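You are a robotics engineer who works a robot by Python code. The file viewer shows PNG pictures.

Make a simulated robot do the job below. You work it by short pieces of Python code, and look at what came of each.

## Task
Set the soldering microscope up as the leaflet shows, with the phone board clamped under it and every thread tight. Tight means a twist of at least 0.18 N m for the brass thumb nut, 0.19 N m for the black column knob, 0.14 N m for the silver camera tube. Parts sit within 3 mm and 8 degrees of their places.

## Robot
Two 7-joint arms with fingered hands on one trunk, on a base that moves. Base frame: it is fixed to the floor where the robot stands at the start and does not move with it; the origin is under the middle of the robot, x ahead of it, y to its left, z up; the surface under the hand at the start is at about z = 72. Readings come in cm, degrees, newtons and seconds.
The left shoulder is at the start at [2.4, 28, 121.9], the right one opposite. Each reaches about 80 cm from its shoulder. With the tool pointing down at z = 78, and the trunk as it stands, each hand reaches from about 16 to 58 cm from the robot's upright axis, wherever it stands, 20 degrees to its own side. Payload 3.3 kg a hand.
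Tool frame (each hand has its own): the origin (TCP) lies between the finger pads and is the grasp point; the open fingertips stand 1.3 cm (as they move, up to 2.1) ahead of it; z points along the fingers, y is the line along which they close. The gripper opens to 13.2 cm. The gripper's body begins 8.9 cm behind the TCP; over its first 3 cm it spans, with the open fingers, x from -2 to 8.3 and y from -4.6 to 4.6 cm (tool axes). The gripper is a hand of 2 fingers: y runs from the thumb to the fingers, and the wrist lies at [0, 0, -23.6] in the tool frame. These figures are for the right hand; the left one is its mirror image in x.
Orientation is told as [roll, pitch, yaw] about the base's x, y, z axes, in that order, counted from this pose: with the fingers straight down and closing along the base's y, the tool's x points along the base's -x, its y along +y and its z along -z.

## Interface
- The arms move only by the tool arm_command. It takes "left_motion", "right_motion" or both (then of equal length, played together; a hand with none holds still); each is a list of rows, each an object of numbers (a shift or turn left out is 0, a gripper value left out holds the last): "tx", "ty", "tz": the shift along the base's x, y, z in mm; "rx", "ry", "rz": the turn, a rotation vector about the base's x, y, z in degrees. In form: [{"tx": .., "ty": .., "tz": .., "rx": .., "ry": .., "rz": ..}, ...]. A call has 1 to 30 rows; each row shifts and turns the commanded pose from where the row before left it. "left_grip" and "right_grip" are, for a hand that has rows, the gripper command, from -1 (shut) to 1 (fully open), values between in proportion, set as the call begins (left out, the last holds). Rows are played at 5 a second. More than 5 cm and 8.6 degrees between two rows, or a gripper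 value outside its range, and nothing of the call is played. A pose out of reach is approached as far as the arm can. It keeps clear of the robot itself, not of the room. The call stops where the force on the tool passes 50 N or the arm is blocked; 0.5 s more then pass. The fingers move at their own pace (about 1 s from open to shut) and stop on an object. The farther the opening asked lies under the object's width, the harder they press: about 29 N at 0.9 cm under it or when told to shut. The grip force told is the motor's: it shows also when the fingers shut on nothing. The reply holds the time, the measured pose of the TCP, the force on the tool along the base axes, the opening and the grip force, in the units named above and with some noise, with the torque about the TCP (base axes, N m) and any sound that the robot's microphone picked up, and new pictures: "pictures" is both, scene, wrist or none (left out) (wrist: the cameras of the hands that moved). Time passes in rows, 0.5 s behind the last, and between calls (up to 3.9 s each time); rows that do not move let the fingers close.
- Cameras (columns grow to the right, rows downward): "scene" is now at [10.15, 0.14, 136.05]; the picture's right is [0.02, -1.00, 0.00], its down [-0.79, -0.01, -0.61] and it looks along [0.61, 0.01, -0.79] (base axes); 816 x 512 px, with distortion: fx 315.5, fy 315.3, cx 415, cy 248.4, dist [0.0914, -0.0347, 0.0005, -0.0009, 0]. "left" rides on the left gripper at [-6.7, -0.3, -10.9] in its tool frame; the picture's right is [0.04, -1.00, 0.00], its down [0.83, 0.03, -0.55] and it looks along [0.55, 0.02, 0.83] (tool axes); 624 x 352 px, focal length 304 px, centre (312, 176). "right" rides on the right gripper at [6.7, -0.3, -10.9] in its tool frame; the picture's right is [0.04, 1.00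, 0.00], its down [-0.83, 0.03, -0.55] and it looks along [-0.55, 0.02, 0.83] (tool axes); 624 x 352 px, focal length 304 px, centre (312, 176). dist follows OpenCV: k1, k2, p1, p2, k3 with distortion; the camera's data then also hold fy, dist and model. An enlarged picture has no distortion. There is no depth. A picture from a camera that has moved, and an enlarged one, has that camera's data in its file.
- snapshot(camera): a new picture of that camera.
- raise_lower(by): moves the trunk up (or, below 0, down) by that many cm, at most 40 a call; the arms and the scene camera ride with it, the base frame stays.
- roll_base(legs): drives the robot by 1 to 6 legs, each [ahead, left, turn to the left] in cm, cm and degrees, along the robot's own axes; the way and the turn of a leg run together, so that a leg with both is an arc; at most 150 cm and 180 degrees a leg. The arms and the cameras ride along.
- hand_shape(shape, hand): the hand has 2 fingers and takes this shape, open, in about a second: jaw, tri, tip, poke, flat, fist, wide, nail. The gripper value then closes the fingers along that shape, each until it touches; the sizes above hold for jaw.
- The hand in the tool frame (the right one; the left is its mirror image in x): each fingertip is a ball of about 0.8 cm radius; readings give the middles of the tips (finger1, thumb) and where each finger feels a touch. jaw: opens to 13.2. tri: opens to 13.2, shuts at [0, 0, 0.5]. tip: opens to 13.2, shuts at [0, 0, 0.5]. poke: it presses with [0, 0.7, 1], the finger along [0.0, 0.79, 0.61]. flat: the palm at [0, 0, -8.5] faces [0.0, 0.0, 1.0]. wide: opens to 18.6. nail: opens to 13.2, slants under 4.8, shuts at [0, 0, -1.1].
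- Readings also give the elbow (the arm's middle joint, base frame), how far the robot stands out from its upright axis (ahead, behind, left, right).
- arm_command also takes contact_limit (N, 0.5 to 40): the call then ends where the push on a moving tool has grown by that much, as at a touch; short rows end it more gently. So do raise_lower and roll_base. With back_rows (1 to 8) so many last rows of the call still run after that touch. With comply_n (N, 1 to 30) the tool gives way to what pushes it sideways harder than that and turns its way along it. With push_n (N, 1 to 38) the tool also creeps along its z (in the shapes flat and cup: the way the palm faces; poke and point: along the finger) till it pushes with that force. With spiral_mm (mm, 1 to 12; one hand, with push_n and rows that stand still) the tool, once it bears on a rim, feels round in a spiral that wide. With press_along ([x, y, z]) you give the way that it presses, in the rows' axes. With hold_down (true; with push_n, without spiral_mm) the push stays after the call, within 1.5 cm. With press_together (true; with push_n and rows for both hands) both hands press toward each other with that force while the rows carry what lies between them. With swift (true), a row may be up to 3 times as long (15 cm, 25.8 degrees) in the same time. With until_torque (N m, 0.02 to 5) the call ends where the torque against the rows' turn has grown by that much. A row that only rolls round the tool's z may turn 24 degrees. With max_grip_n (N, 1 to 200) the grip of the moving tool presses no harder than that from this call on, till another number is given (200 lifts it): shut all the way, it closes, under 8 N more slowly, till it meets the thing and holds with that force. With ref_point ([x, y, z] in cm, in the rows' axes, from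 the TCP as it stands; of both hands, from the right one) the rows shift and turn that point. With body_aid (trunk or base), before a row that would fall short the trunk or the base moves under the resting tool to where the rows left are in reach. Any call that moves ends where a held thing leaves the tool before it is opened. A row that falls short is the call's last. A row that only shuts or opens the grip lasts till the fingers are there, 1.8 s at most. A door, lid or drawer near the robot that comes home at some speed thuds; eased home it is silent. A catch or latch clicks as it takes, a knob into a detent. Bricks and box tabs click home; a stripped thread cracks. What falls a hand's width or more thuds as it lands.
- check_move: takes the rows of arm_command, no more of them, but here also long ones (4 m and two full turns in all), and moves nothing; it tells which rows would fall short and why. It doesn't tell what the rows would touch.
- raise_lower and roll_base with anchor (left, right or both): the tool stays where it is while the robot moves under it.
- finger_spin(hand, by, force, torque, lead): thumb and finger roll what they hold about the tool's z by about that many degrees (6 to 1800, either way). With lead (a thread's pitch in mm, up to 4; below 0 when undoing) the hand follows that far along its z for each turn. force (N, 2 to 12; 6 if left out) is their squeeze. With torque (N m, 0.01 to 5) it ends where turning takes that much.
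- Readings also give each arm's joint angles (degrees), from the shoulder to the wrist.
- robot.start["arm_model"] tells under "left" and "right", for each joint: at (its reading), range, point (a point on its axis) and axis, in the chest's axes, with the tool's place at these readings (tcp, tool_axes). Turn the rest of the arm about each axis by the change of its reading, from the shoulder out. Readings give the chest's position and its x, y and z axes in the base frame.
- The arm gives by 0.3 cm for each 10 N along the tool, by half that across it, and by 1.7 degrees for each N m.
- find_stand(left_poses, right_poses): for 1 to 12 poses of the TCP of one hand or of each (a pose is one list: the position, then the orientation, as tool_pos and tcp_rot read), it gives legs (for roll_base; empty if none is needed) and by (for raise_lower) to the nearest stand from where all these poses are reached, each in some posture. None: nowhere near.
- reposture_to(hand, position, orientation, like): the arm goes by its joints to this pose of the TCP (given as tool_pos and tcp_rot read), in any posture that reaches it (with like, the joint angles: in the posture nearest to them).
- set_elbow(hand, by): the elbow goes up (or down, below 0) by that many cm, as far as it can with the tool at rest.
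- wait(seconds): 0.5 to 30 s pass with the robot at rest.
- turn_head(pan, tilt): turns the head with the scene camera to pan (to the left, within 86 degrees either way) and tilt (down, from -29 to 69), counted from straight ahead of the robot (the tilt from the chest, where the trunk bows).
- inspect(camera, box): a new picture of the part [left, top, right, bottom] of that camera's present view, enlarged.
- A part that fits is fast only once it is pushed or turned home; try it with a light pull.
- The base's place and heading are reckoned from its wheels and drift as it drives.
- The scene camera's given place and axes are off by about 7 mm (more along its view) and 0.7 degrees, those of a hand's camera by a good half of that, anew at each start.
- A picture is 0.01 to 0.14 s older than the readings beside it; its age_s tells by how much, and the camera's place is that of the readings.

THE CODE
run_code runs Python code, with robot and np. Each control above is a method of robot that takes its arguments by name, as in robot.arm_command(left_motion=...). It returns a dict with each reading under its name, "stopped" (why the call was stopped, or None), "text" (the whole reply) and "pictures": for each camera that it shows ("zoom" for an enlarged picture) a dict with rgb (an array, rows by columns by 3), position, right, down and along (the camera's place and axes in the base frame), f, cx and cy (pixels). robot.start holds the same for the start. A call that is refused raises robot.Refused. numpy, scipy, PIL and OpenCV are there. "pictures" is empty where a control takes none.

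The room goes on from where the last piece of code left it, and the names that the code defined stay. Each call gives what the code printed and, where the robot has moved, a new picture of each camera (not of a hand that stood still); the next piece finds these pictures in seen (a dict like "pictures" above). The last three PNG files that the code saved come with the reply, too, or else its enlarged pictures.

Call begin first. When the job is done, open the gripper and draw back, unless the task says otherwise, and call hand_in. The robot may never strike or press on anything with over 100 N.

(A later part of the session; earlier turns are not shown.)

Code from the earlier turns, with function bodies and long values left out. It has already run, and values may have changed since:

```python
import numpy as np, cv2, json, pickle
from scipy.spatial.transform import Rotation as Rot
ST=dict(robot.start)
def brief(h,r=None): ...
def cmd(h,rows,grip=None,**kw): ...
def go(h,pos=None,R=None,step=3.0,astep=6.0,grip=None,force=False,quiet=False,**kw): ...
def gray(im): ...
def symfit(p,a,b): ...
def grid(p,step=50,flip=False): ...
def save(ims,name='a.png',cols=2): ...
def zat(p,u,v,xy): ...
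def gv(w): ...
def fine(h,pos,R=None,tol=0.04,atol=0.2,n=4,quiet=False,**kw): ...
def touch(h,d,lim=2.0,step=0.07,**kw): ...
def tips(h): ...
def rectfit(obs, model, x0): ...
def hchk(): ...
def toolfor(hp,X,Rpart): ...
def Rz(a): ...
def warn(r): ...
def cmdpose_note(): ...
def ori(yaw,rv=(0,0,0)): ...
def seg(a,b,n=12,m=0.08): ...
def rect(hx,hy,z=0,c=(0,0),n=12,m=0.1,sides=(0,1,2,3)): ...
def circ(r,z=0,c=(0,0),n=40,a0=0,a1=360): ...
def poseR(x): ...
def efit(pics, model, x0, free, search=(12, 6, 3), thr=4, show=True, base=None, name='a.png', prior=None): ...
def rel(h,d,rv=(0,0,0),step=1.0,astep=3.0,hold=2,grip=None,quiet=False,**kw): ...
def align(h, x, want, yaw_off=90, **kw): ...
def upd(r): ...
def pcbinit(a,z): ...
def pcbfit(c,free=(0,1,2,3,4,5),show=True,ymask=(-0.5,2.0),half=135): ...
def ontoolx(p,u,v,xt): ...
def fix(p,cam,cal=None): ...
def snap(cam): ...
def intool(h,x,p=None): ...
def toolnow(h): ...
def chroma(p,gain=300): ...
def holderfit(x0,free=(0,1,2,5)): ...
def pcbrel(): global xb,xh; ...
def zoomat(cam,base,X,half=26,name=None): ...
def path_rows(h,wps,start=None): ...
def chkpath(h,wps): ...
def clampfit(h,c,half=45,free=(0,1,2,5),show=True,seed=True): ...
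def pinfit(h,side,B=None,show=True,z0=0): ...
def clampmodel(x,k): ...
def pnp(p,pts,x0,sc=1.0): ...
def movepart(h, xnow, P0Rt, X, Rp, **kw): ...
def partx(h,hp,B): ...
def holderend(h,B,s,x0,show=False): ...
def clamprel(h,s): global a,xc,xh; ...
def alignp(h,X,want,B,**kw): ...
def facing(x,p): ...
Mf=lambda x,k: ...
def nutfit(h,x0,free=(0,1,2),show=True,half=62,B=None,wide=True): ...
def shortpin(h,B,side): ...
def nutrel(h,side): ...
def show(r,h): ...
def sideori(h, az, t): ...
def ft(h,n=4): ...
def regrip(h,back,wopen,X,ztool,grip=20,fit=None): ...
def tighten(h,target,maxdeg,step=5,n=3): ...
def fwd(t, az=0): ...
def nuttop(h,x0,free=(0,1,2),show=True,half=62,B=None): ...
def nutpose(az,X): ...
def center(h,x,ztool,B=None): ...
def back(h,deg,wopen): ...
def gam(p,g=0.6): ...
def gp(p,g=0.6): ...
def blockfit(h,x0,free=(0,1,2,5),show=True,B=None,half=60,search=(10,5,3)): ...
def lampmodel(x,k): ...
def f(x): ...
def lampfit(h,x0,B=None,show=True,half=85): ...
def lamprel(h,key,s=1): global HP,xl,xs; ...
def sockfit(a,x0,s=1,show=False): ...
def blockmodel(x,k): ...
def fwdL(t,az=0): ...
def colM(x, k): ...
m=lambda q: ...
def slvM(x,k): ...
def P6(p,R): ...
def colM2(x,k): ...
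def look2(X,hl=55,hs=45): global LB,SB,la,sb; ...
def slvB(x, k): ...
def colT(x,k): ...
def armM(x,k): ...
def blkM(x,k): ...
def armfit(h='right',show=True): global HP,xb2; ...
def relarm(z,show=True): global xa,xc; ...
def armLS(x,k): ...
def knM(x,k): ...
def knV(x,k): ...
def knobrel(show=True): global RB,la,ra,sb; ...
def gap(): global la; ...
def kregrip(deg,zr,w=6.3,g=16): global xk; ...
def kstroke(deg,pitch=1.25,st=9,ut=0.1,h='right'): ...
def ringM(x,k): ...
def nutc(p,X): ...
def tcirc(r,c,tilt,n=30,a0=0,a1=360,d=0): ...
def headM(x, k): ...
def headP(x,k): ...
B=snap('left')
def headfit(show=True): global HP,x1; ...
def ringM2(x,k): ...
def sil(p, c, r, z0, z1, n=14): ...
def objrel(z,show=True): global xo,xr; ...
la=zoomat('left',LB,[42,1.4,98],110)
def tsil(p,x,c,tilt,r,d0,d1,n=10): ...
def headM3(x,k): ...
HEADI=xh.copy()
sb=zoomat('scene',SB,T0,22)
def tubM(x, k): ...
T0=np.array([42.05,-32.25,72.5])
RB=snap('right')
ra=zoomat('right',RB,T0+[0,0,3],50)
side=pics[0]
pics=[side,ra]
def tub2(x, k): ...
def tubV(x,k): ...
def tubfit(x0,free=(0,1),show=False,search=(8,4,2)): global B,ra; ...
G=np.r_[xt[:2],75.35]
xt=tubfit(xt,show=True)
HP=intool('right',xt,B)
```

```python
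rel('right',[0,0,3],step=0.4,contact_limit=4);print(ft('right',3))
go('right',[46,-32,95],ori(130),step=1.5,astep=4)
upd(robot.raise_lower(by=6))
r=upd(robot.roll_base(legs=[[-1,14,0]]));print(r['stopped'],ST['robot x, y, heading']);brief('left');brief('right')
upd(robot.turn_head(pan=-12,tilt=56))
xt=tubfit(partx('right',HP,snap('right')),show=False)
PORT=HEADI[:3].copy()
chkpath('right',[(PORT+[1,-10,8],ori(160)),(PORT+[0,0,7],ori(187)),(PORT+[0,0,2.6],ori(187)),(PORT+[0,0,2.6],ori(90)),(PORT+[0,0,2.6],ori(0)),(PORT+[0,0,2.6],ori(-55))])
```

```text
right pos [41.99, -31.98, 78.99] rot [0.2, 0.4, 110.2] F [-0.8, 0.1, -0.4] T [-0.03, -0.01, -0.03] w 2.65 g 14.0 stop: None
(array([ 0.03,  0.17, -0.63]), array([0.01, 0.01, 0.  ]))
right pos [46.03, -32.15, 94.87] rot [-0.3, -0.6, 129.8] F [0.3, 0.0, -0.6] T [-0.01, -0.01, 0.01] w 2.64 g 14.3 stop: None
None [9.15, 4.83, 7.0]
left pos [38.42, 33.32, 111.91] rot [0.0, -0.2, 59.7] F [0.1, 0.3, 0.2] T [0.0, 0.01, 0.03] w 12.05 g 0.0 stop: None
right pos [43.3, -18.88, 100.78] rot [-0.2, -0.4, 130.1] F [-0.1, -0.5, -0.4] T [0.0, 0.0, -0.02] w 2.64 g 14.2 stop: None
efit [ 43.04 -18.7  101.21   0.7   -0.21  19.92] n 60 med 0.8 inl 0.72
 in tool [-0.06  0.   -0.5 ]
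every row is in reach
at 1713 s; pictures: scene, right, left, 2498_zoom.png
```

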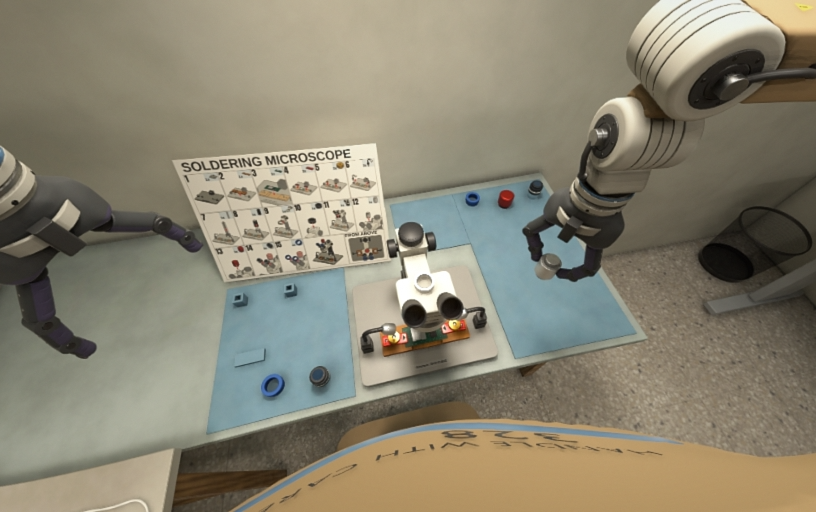

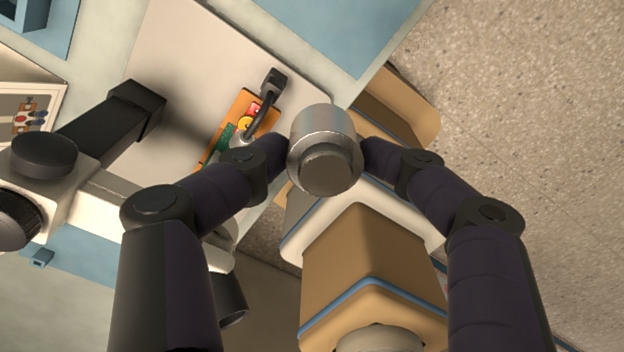

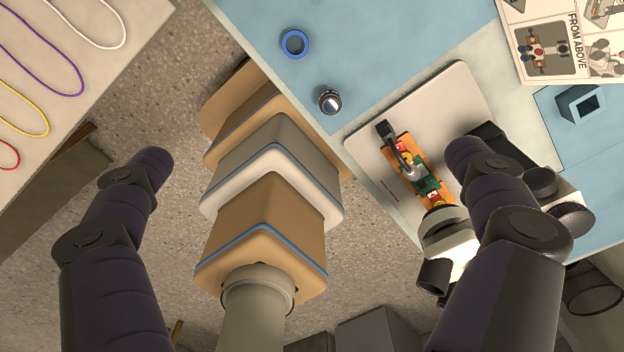

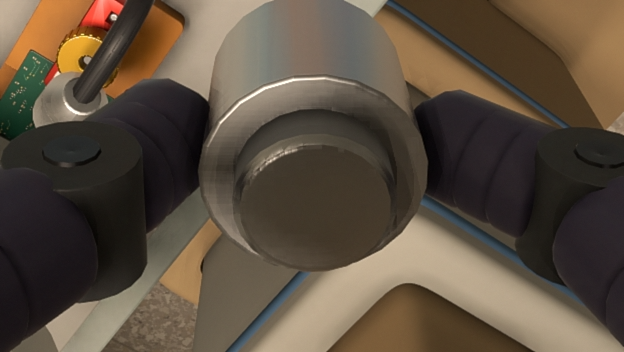

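```python
go('left',[40,28,106],sideori('left',-83,15),step=2,astep=4)
go('left',[41.3,19.5,97.5],sideori('left',-83,45),step=1.5,astep=4,contact_limit=3)
look2(PORT+[-2,0,0],50,36)
pics=[gp(la),gp(sb)]
def headM2(x,k):
    mx,my,mz,tl,ro,ri=HEADI[6:12];tl=35.5
    if k==1:
        M=[circ(1.69,0,n=24),circ(1.31,-0.05,n=20)]
        for s in(1,-1): M+=[tcirc(ro,[mx,s*my,1.37],tl,24),tcirc(ri,[mx,s*my,1.37],tl,20)]
    else:
        c=poseR(x).T@(pics[k]['position']-x[:3])
        M=[tsil(pics[k],x,[mx,my,1.37],tl,ro,-2.2,-0.2,12),tcirc(ro,[mx,my,1.37],tl,16,20,160),sil(pics[k],c,1.69,-0.7,-0.1,5),circ(1.69,0,n=10,a0=220,a1=320),seg([1,4.7,-3.1],[-4,4.7,-3.1])]
    return np.vstack(M)
xh=efit(pics,headM2,[*PORT,0,-1.5,6.6],(0,1,2,5),search=(20,12,6,3),thr=1.5,show=False)
xh=efit(pics,headM2,xh,(0,1,2,4,5),search=(4,2),thr=1.5)
```

```text
left pos [40.03, 27.9, 105.85] rot [0.2, 14.9, 97.0] F [0.0, 0.5, -0.4] T [-0.02, 0.03, -0.02] w 12.05 g 0.0 stop: None
left pos [41.23, 19.53, 97.56] rot [0.2, 45.0, 97.2] F [0.0, -0.3, 0.4] T [0.02, 0.0, 0.01] w 12.05 g 0.0 stop: None
efit [43.66  1.22 97.79  0.   -1.5   6.29] n 188 med 0.82 inl 0.74
efit [43.67  1.22 97.73  0.   -0.87  6.45] n 190 med 0.8 inl 0.77
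at 1721 s; pictures: scene, left, a.png
```

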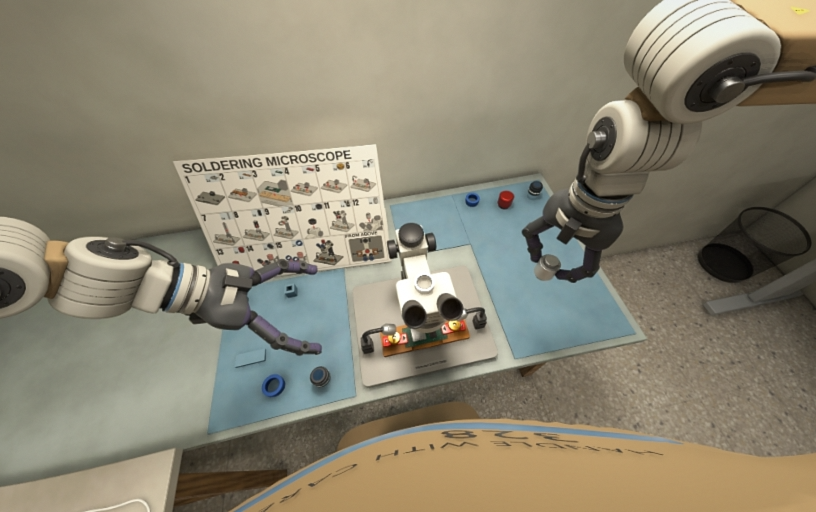

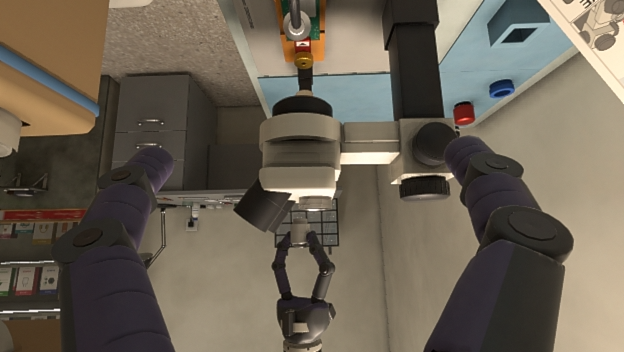

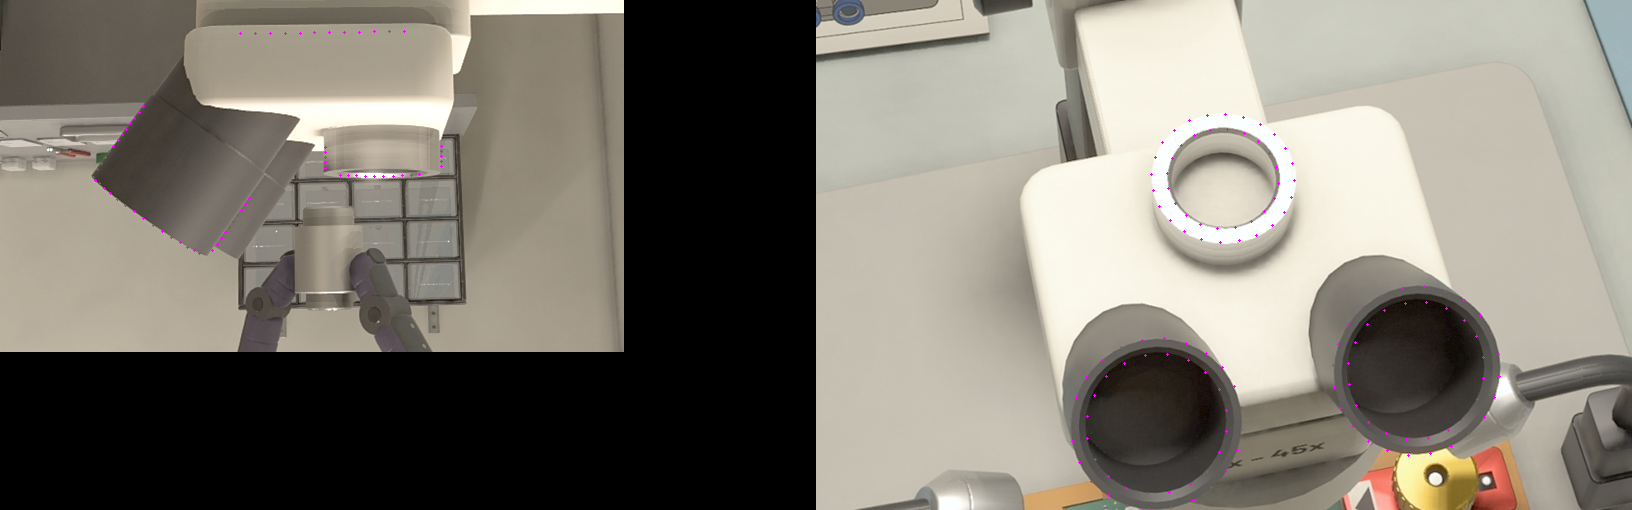

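```python
HEADI2=xh.copy();PORT=np.array([43.67,1.22,97.78])
Rk=ori(187,Rz(7)@[0,-1.0,0])
go('right',[44.5,-10,106],ori(160),step=1.5,astep=4)
go('right',PORT+[0.2,-0.1,7.5],Rk,step=1.5,astep=4)
go('right',PORT+[0.2,-0.1,4.3],Rk,step=0.7,contact_limit=2)
look2(PORT+[0,0,2],35,26);RB=snap('right');ra=zoomat('right',RB,PORT+[0,0,2],70);save([gp(la),gp(sb),gp(ra)])
```

```text
right pos [44.6, -9.98, 105.87] rot [-0.1, -0.3, 159.8] F [0.6, 0.8, -0.3] T [-0.02, -0.01, 0.03] w 2.64 g 14.1 stop: None
right pos [43.61, 1.03, 105.39] rot [-0.1, 1.2, -172.8] F [-0.7, -0.4, -2.2] T [0.0, -0.02, -0.04] w 2.64 g 14.5 stop: None
right pos [43.81, 1.23, 102.07] rot [0.2, 1.1, -173.2] F [0.5, 0.2, -0.8] T [0.01, 0.01, -0.02] w 2.64 g 14.2 stop: None
at 1727 s; pictures: scene, right, a.png
```

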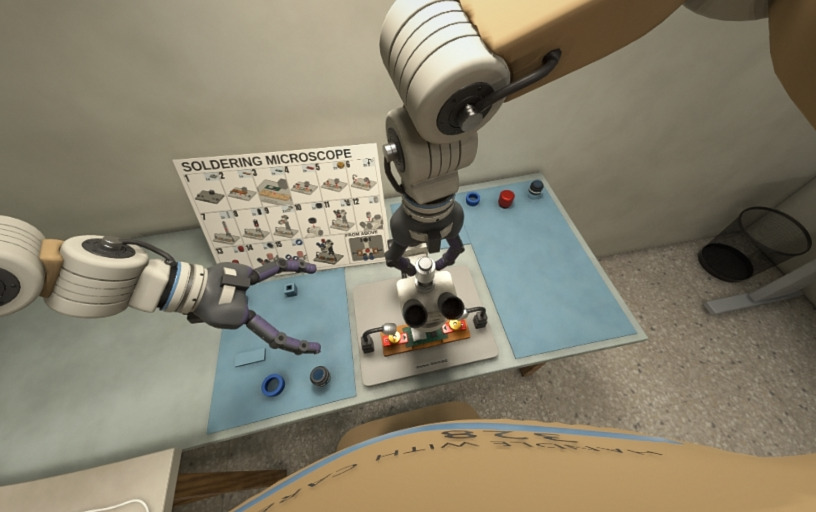

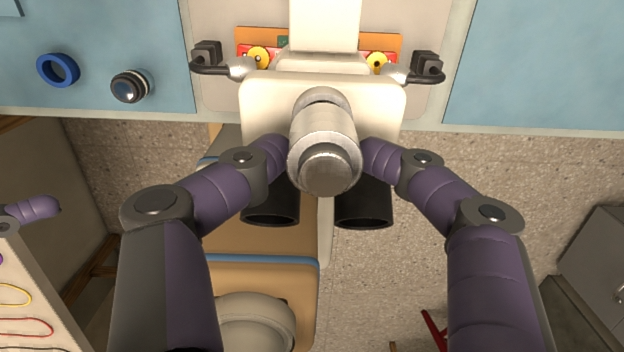

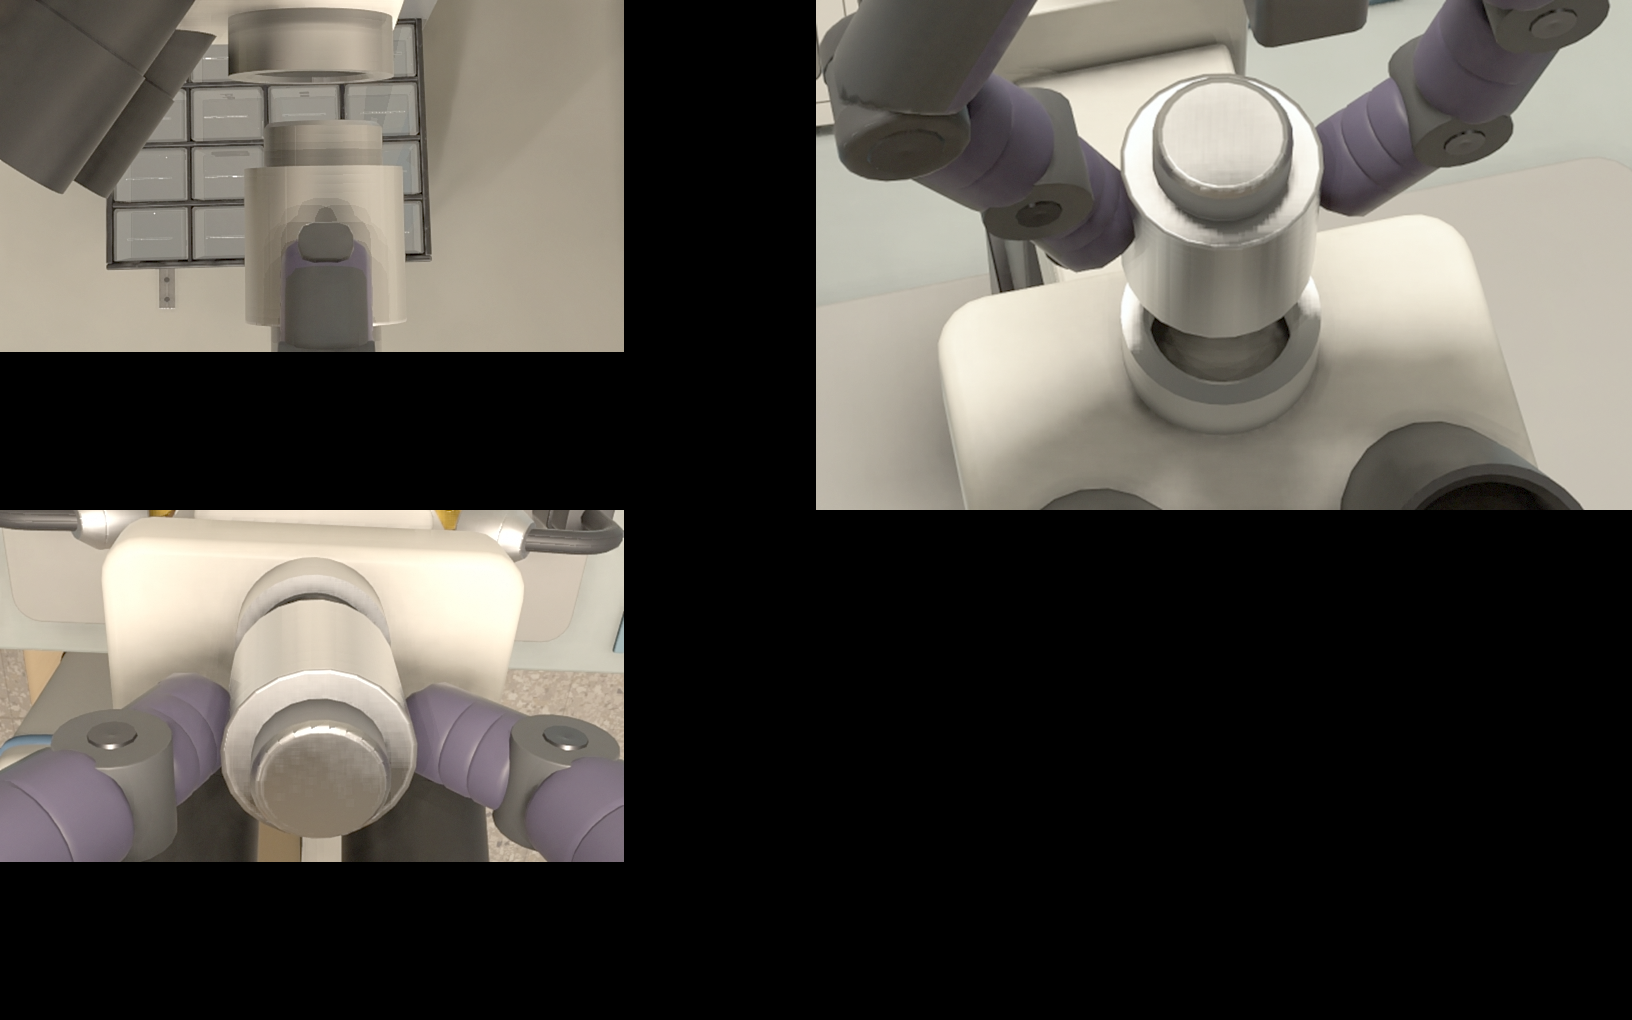

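```python
rel('right',Rz(7)@[-0.23,0,-0.65],step=0.2,contact_limit=2)
look2(PORT+[0,0,1.5],35,26);RB=snap('right');ra=zoomat('right',RB,PORT+[0,0,2],70);save([gp(la),gp(sb),gp(ra)])
```

```text
right pos [43.69, 1.14, 101.54] rot [0.2, 1.1, -173.1] F [-0.3, -0.6, -0.7] T [-0.01, -0.02, 0.03] w 2.64 g 13.9 stop: None
at 1729 s; pictures: scene, right, a.png
```

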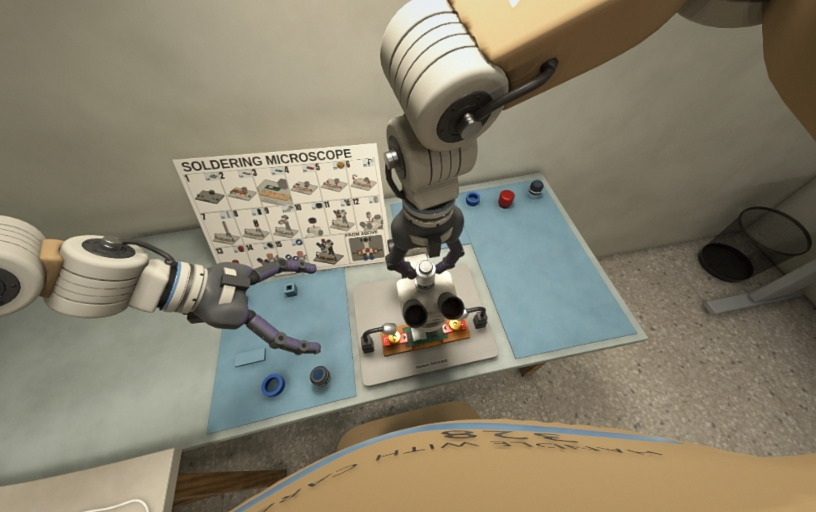

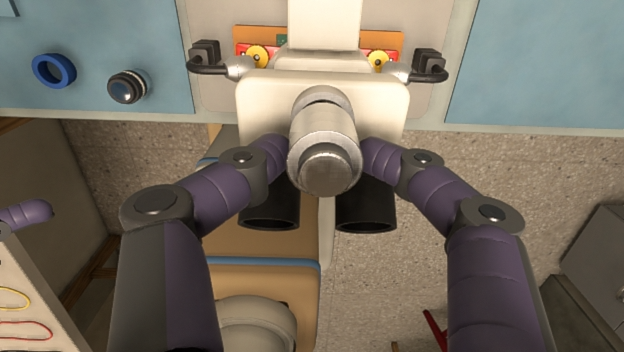

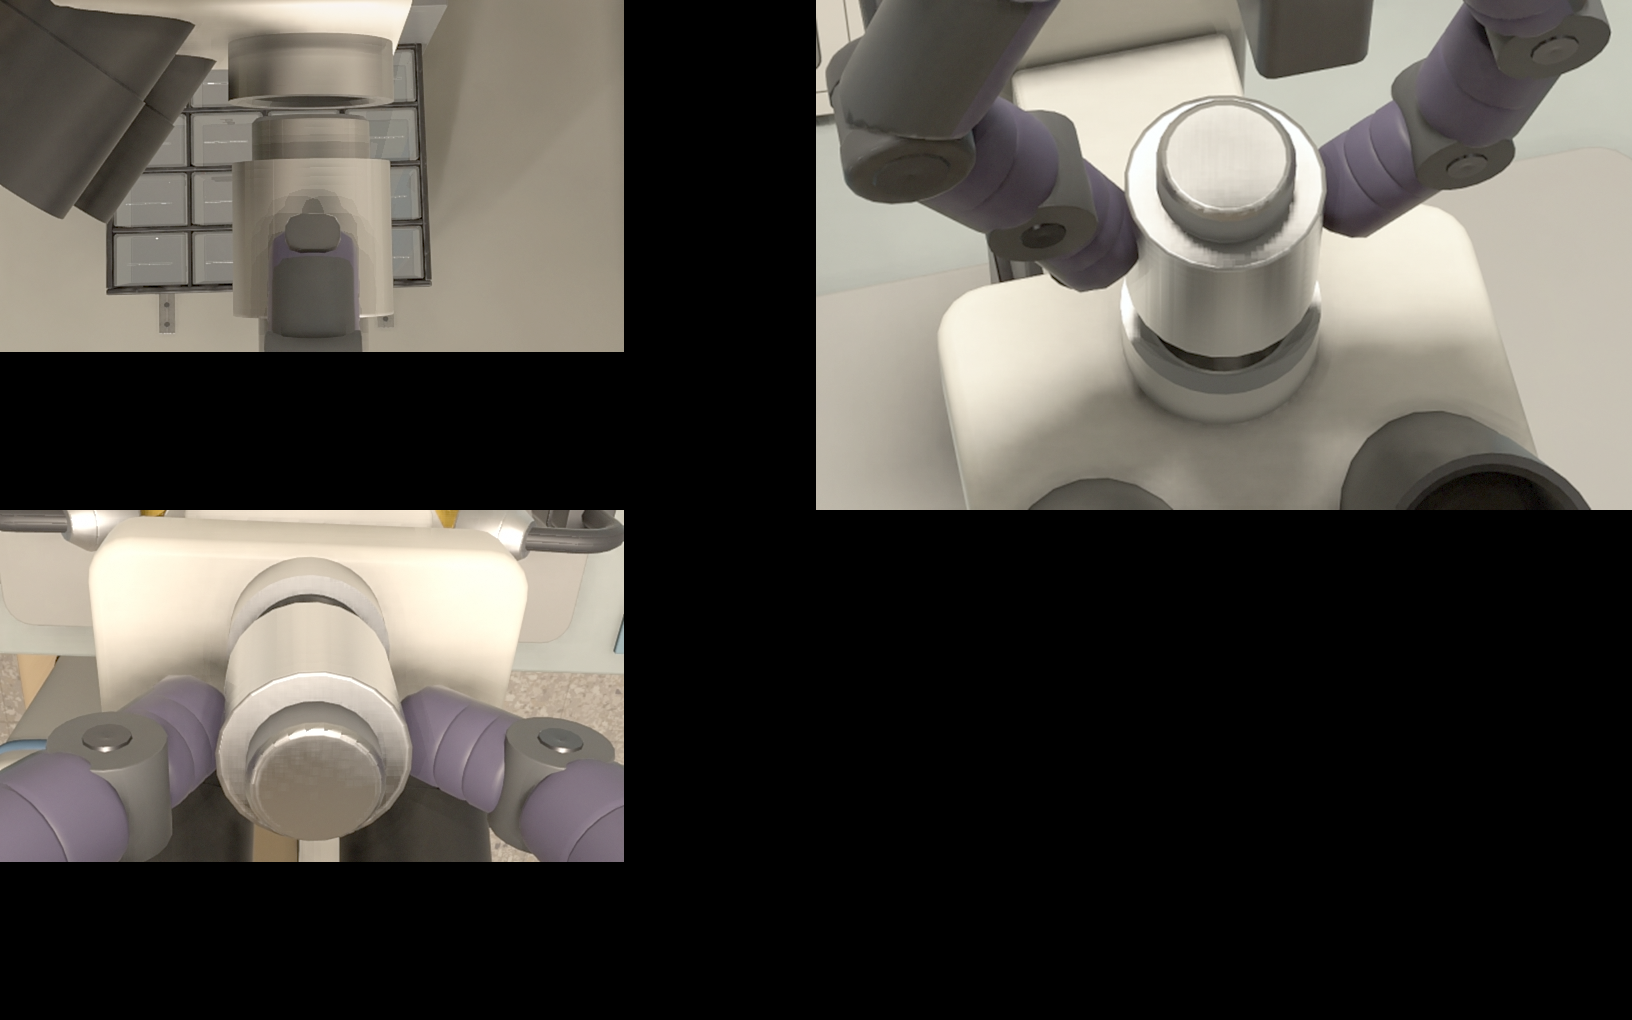

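```python
r=touch('right',[0,0.03,-1.4],lim=1.8,step=0.05);print(r['stopped']);print(ft('right',3))
def gap():
    global la
    LB=snap('left');la=gp(zoomat('left',LB,PORT+[0,0,1.2],30));return la['rgb']
save([gap()])
```

```text
right pos [43.7, 1.16, 100.4] rot [0.2, 1.1, -173.1] F [-0.2, -0.2, 1.0] T [-0.01, 0.0, 0.04] w 2.6 g 14.0 stop: stopped in row 23 (right hand): the force on the tool changed by as much as was asked; the commanded pose now lies on the row's line, as far along as the tool got
stopped in row 23 (right hand): the force on the tool changed by as much as was asked; the commanded pose now lies on the row's line, as far along as the tool got
(array([-0.17, -0.83,  0.27]), array([ 0.  , -0.02,  0.  ]))
at 1735 s; pictures: scene, right, a.png
```

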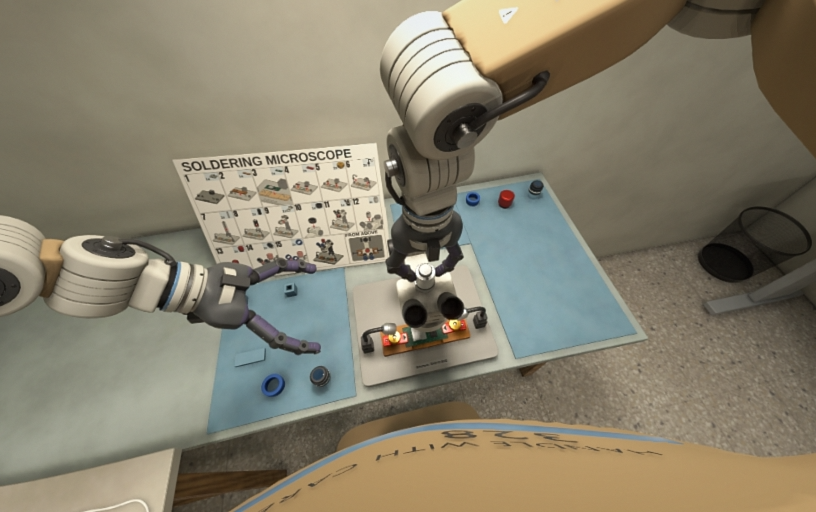

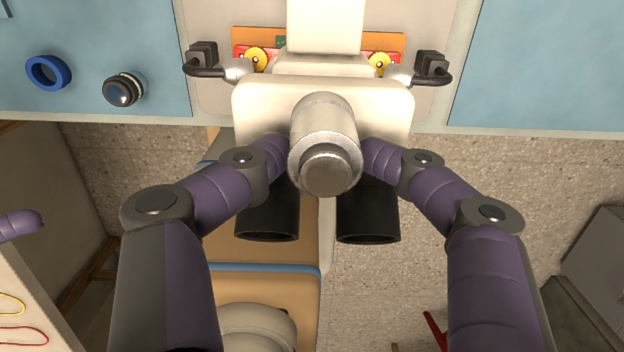

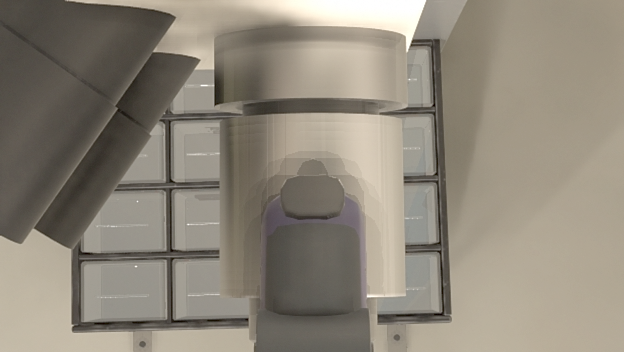

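```python
AX=Rz(7)@Rot.from_rotvec([0,-1.0,0],degrees=True).apply([0,0,1.0])
def rrow(a,dz=0): return {'rx':float(AX[0]*a),'ry':float(AX[1]*a),'rz':float(AX[2]*a),'tz':dz}
ims=[la['rgb']];TT=0
for j in range(2):
    y0=ST['right_tcp_rot'][2]
    r=cmd('right',[{'tx':0}]*2+[rrow(-6)]*20+[{'tx':0}]*2,push_n=2.5,press_along=[0,0,-1],until_torque=0.08);warn(r);brief('right');print(ft('right',3))
    TT+=(y0-ST['right_tcp_rot'][2])%360;ims.append(gap())
    if r['stopped']: break
print(TT);save(ims)
```

```text
right pos [43.72, 1.15, 100.37] rot [-0.8, -0.2, 66.9] F [-3.4, -1.6, 1.8] T [0.04, 0.04, 0.02] w 2.61 g 14.0 stop: None
(array([-2.8 , -1.47,  1.73]), array([0.01, 0.04, 0.01]))
right pos [43.74, 1.09, 100.38] rot [0.7, -0.5, -53.1] F [-0.3, 1.6, 1.7] T [0.03, 0.02, 0.02] w 2.6 g 13.2 stop: None
(array([-1.83,  0.93,  1.03]), array([ 0.02, -0.02,  0.04]))
239.9
at 1747 s; pictures: scene, right, a.png
```

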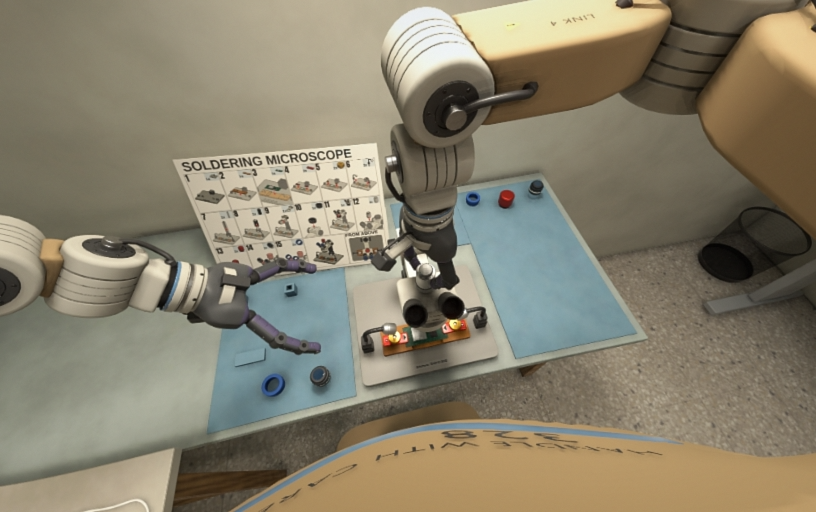

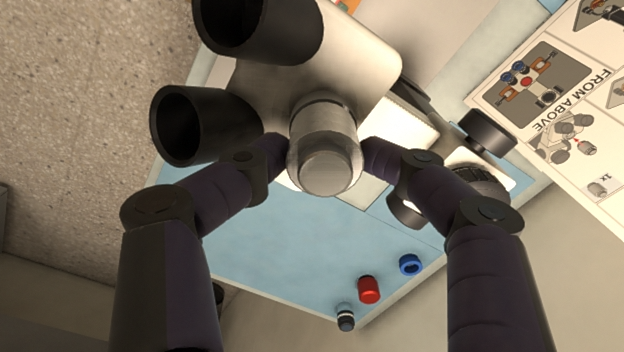

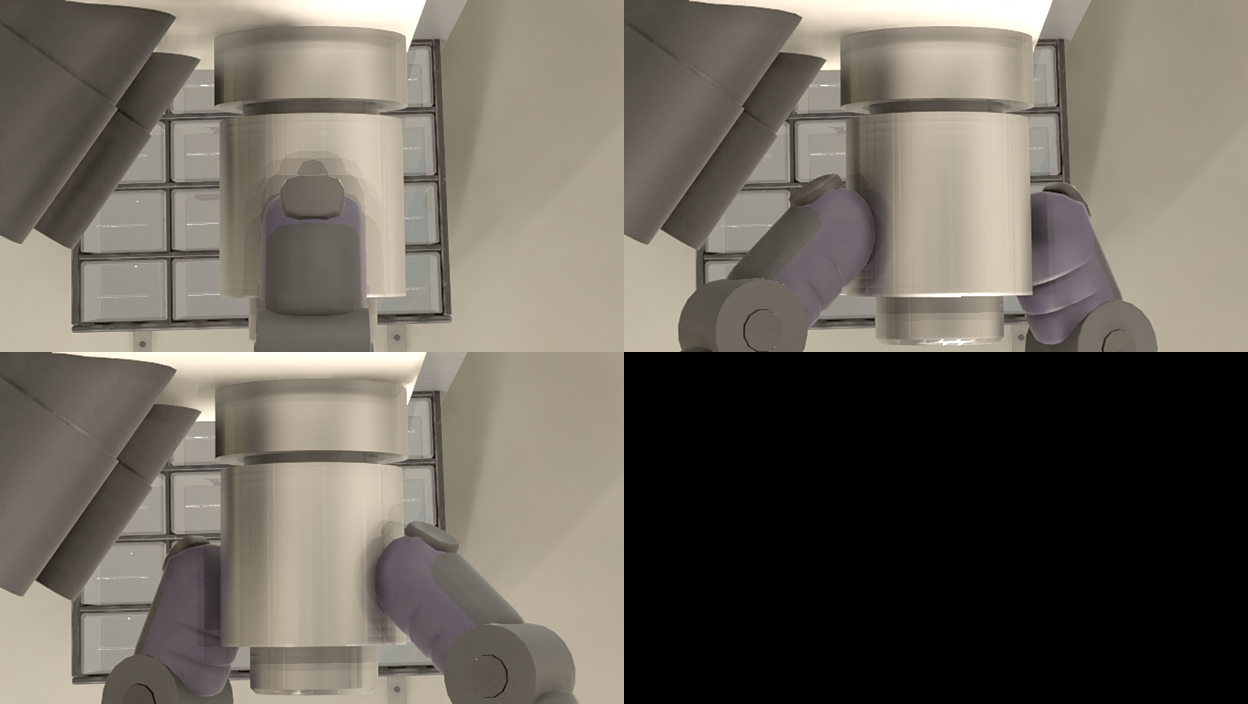

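```python
def tback(deg,w=3.7):
    cmd('right',[{'tx':0}]*4,gv(w));n=int(np.ceil(deg/8));
    for i in range(0,n,28):
        r=cmd('right',[rrow(deg/n)]*min(28,n-i)+[{'tx':0}]*2,until_torque=0.1);warn(r)
        if r['stopped']: raise RuntimeError('back blocked')
def tclose(g=14):
    cmd('right',[{'tx':0}]*6,-1,max_grip_n=5);cmd('right',[{'tx':0}]*3,-1,max_grip_n=g);brief('right')
def tstroke(deg,st=6,ut=0.08):
    y0=ST['right_tcp_rot'][2];n=int(round(deg/st))
    r=cmd('right',[rrow(-deg/n,-0.8*deg/n/360)]*n+[{'tx':0}]*2,until_torque=ut);warn(r)
    t=(y0-ST['right_tcp_rot'][2])%360;F,T=ft('right',3);print('turned',round(t),ST['right_tool_pos'],F,T);return t,r,T
rel('right',[-0.08,0,0],quiet=True)
ims=[];done=False
for i in range(2):
    tback(240);tclose()
    for j in range(2):
        t,r,T=tstroke(120);TT+=t
        if r['stopped'] or T[2]>0.08: done=True;break
    ims.append(gap())
    if done: break
print(TT);save(ims)
```

```text
right pos [43.67, 1.22, 100.21] rot [-0.2, 0.7, -173.0] F [0.2, -0.5, -0.8] T [0.04, 0.0, -0.03] w 2.61 g 14.7 stop: None
turned 120 [43.6, 1.12, 100.26] [ 0.47 -0.8  -2.4 ] [0.   0.04 0.01]
turned 120 [43.66, 1.2, 100.28] [-1.27 -0.5  -0.33] [ 0.02 -0.02  0.02]
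right pos [43.67, 1.1, 100.36] rot [-0.1, 0.8, -173.1] F [0.6, -0.1, 0.1] T [-0.01, 0.01, -0.05] w 2.69 g 13.3 stop: None
turned 120 [43.55, 1.2, 100.22] [ 0.   -0.97  0.43] [0.02 0.01 0.03]
turned 120 [43.59, 1.14, 100.26] [-0.27  1.23  0.13] [0.   0.01 0.01]
720.5
at 1793 s; pictures: scene, a.png
```

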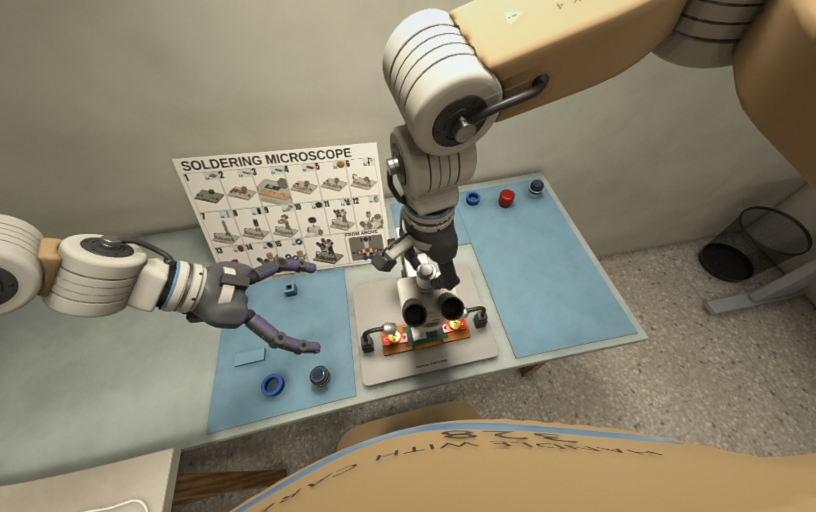

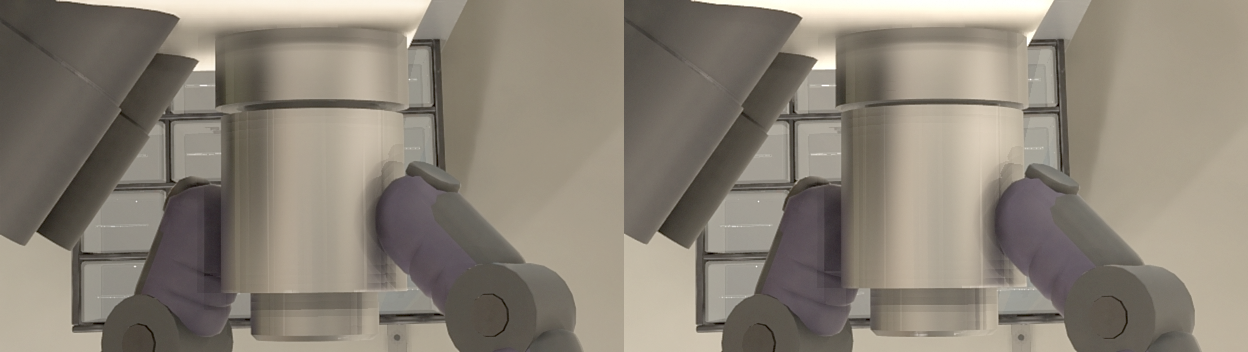

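```python
ims=[];done=False
for i in range(3):
    tback(240);tclose(18)
    for j in range(2):
        t,r,T=tstroke(120,st=4.5,ut=0.07);TT+=t
        if r['stopped'] or T[2]>0.08: done=True;break
    ims.append(gap())
    if done: break
print(TT);save(ims)
```

```text
right pos [43.59, 1.15, 100.26] rot [-0.1, 1.0, -173.2] F [0.8, -0.9, 0.0] T [0.0, -0.01, 0.0] w 2.7 g 18.0 stop: None
turned 120 [43.56, 1.13, 100.3] [-1.33  1.3  -0.1 ] [0.02 0.03 0.04]
turned 120 [43.53, 1.11, 100.36] [-0.3 -1.   0.2] [0.02 0.02 0.02]
right pos [43.62, 1.17, 100.2] rot [-0.4, 0.8, -172.7] F [0.2, -0.2, -0.2] T [-0.02, -0.01, 0.02] w 2.59 g 18.2 stop: None
  ! stopped in row 27 (right hand): the torque grew by the amount asked; the commanded pose is now the measured one
turned 112 [43.51, 1.07, 100.22] [-1.07 -1.57  0.2 ] [ 0.02  0.   -0.03]
1072.5
at 1837 s; pictures: scene, right, a.png
```

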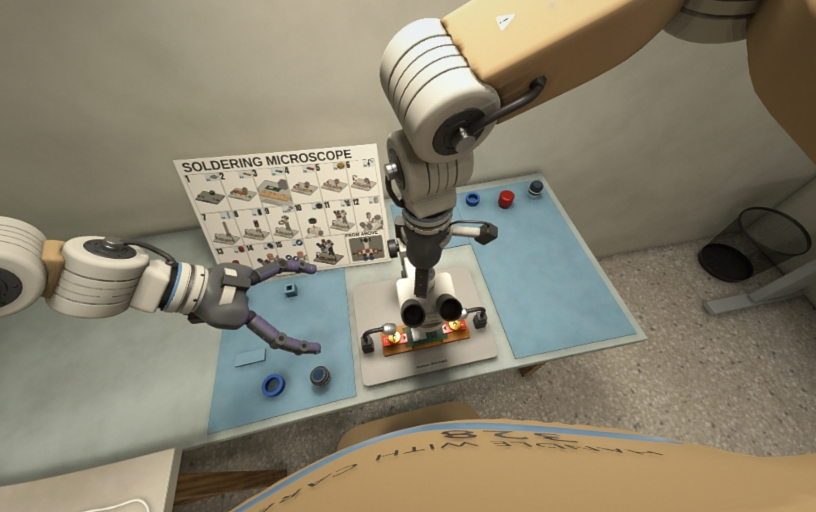

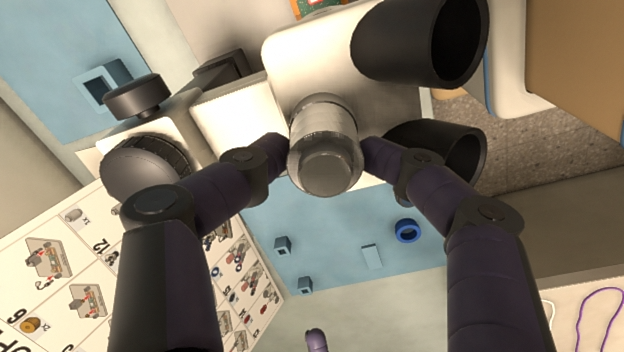

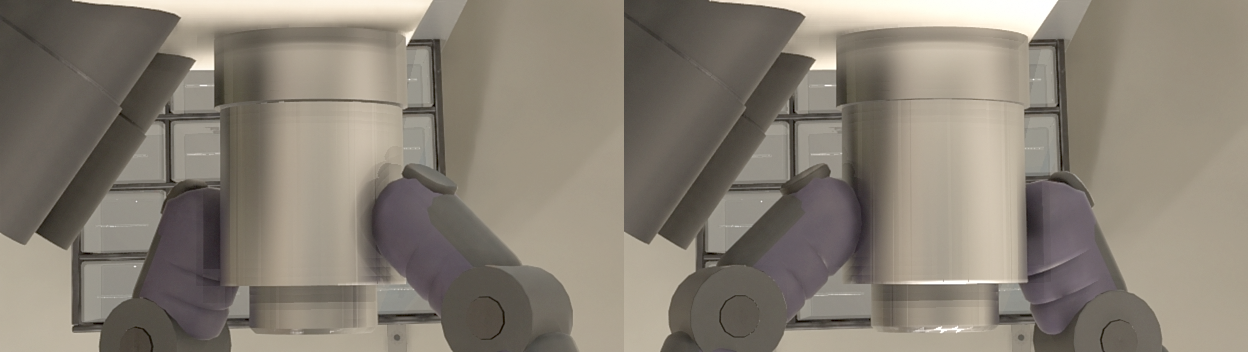

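```python
tback((197-ST['right_tcp_rot'][2])%360)
print('zero',ft('right',5))
tclose(26)
T=tighten('right',0.2,60,step=3,n=4);print(T,ft('right',6));save([gap()])
```

```text
zero (array([ 0.02, -0.28,  0.16]), array([-0.01,  0.01, -0.  ]))
right pos [43.6, 1.05, 100.16] rot [-0.1, 0.8, -163.2] F [-1.6, 0.3, 0.5] T [-0.01, 0.03, 0.02] w 2.74 g 25.7 stop: None
3 -165.8 [-2.1  -0.72 -1.75] [-0.04 -0.01  0.15] 
6 -168.5 [-2.6  -0.25  0.1 ] [-0.   -0.02  0.17] 
9 -171.6 [-1.68 -0.95  0.07] [-0.03  0.01  0.2 ] 
0.2025 (array([-1.9 , -0.58, -0.18]), array([-0.02,  0.01,  0.2 ]))
at 1855 s; pictures: scene, right, a.png
```

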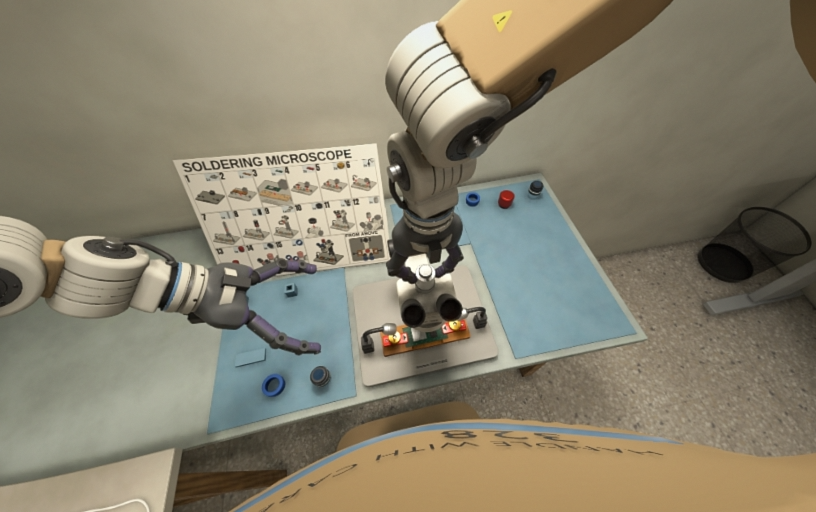

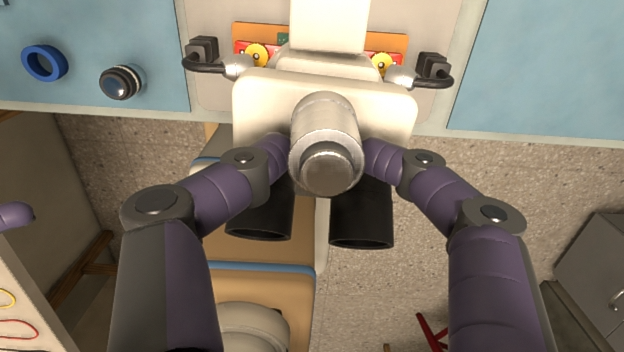

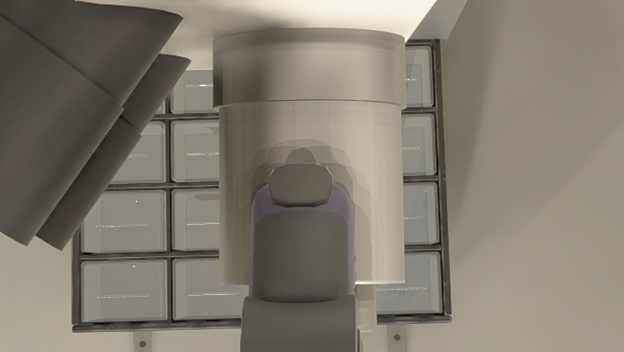

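```python
r=cmd('right',[{'tx':0}]*5,gv(4.6));brief('right')
rel('right',[0,0,6],step=0.8,contact_limit=3)
go('right',[52,-16,106],ori(170),step=2,astep=4)
look2(PORT+[-2,0,0],50,36)
pics=[gp(la),gp(sb)]
def headM4(x,k):
    mx,my,mz,tl,ro,ri=HEADI[6:12];tl=35.5
    if k==1:
        M=[circ(1.57,3.06,n=24),seg([1.5,4.7,-1.4],[-3,4.7,-1.4]),seg([1.5,-4.7,-1.4],[-3,-4.7,-1.4])]
        for s in(1,-1): M+=[tcirc(ro,[mx,s*my,1.37],tl,24),tcirc(ri,[mx,s*my,1.37],tl,20)]
    else:
        c=poseR(x).T@(pics[k]['position']-x[:3])
        M=[tsil(pics[k],x,[mx,my,1.37],tl,ro,-2.2,-0.2,12),tcirc(ro,[mx,my,1.37],tl,16,20,160),sil(pics[k],c,1.57,0.2,2.9,10),circ(1.57,3.12,n=10,a0=40,a1=140)]
    return np.vstack(M)
xh=efit(pics,headM4,[*PORT,0,-1.2,5],(0,1,2,5),search=(12,6,3),thr=1.5,show=False)
xh=efit(pics,headM4,xh,(0,1,2,4,5),search=(4,2),thr=1.5)
```

```text
right pos [43.45, 1.02, 100.32] rot [-0.2, 0.9, -171.9] F [-0.5, 0.3, 0.3] T [-0.01, -0.01, 0.01] w 4.68 g 0.1 stop: None
right pos [43.6, 1.22, 106.23] rot [-0.2, 0.9, -171.9] F [0.0, 0.6, 0.5] T [0.01, -0.01, -0.01] w 4.68 g 0.0 stop: None
right pos [51.96, -16.06, 106.09] rot [0.0, -0.1, 170.2] F [-0.1, -0.2, -0.8] T [0.01, 0.01, 0.03] w 4.68 g 0.0 stop: None
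efit [43.6   1.26 97.76  0.   -1.2   4.1 ] n 188 med 0.76 inl 0.76
efit [43.59  1.25 97.74  0.   -0.79  3.91] n 190 med 0.65 inl 0.83
at 1863 s; pictures: scene, right, a.png
```

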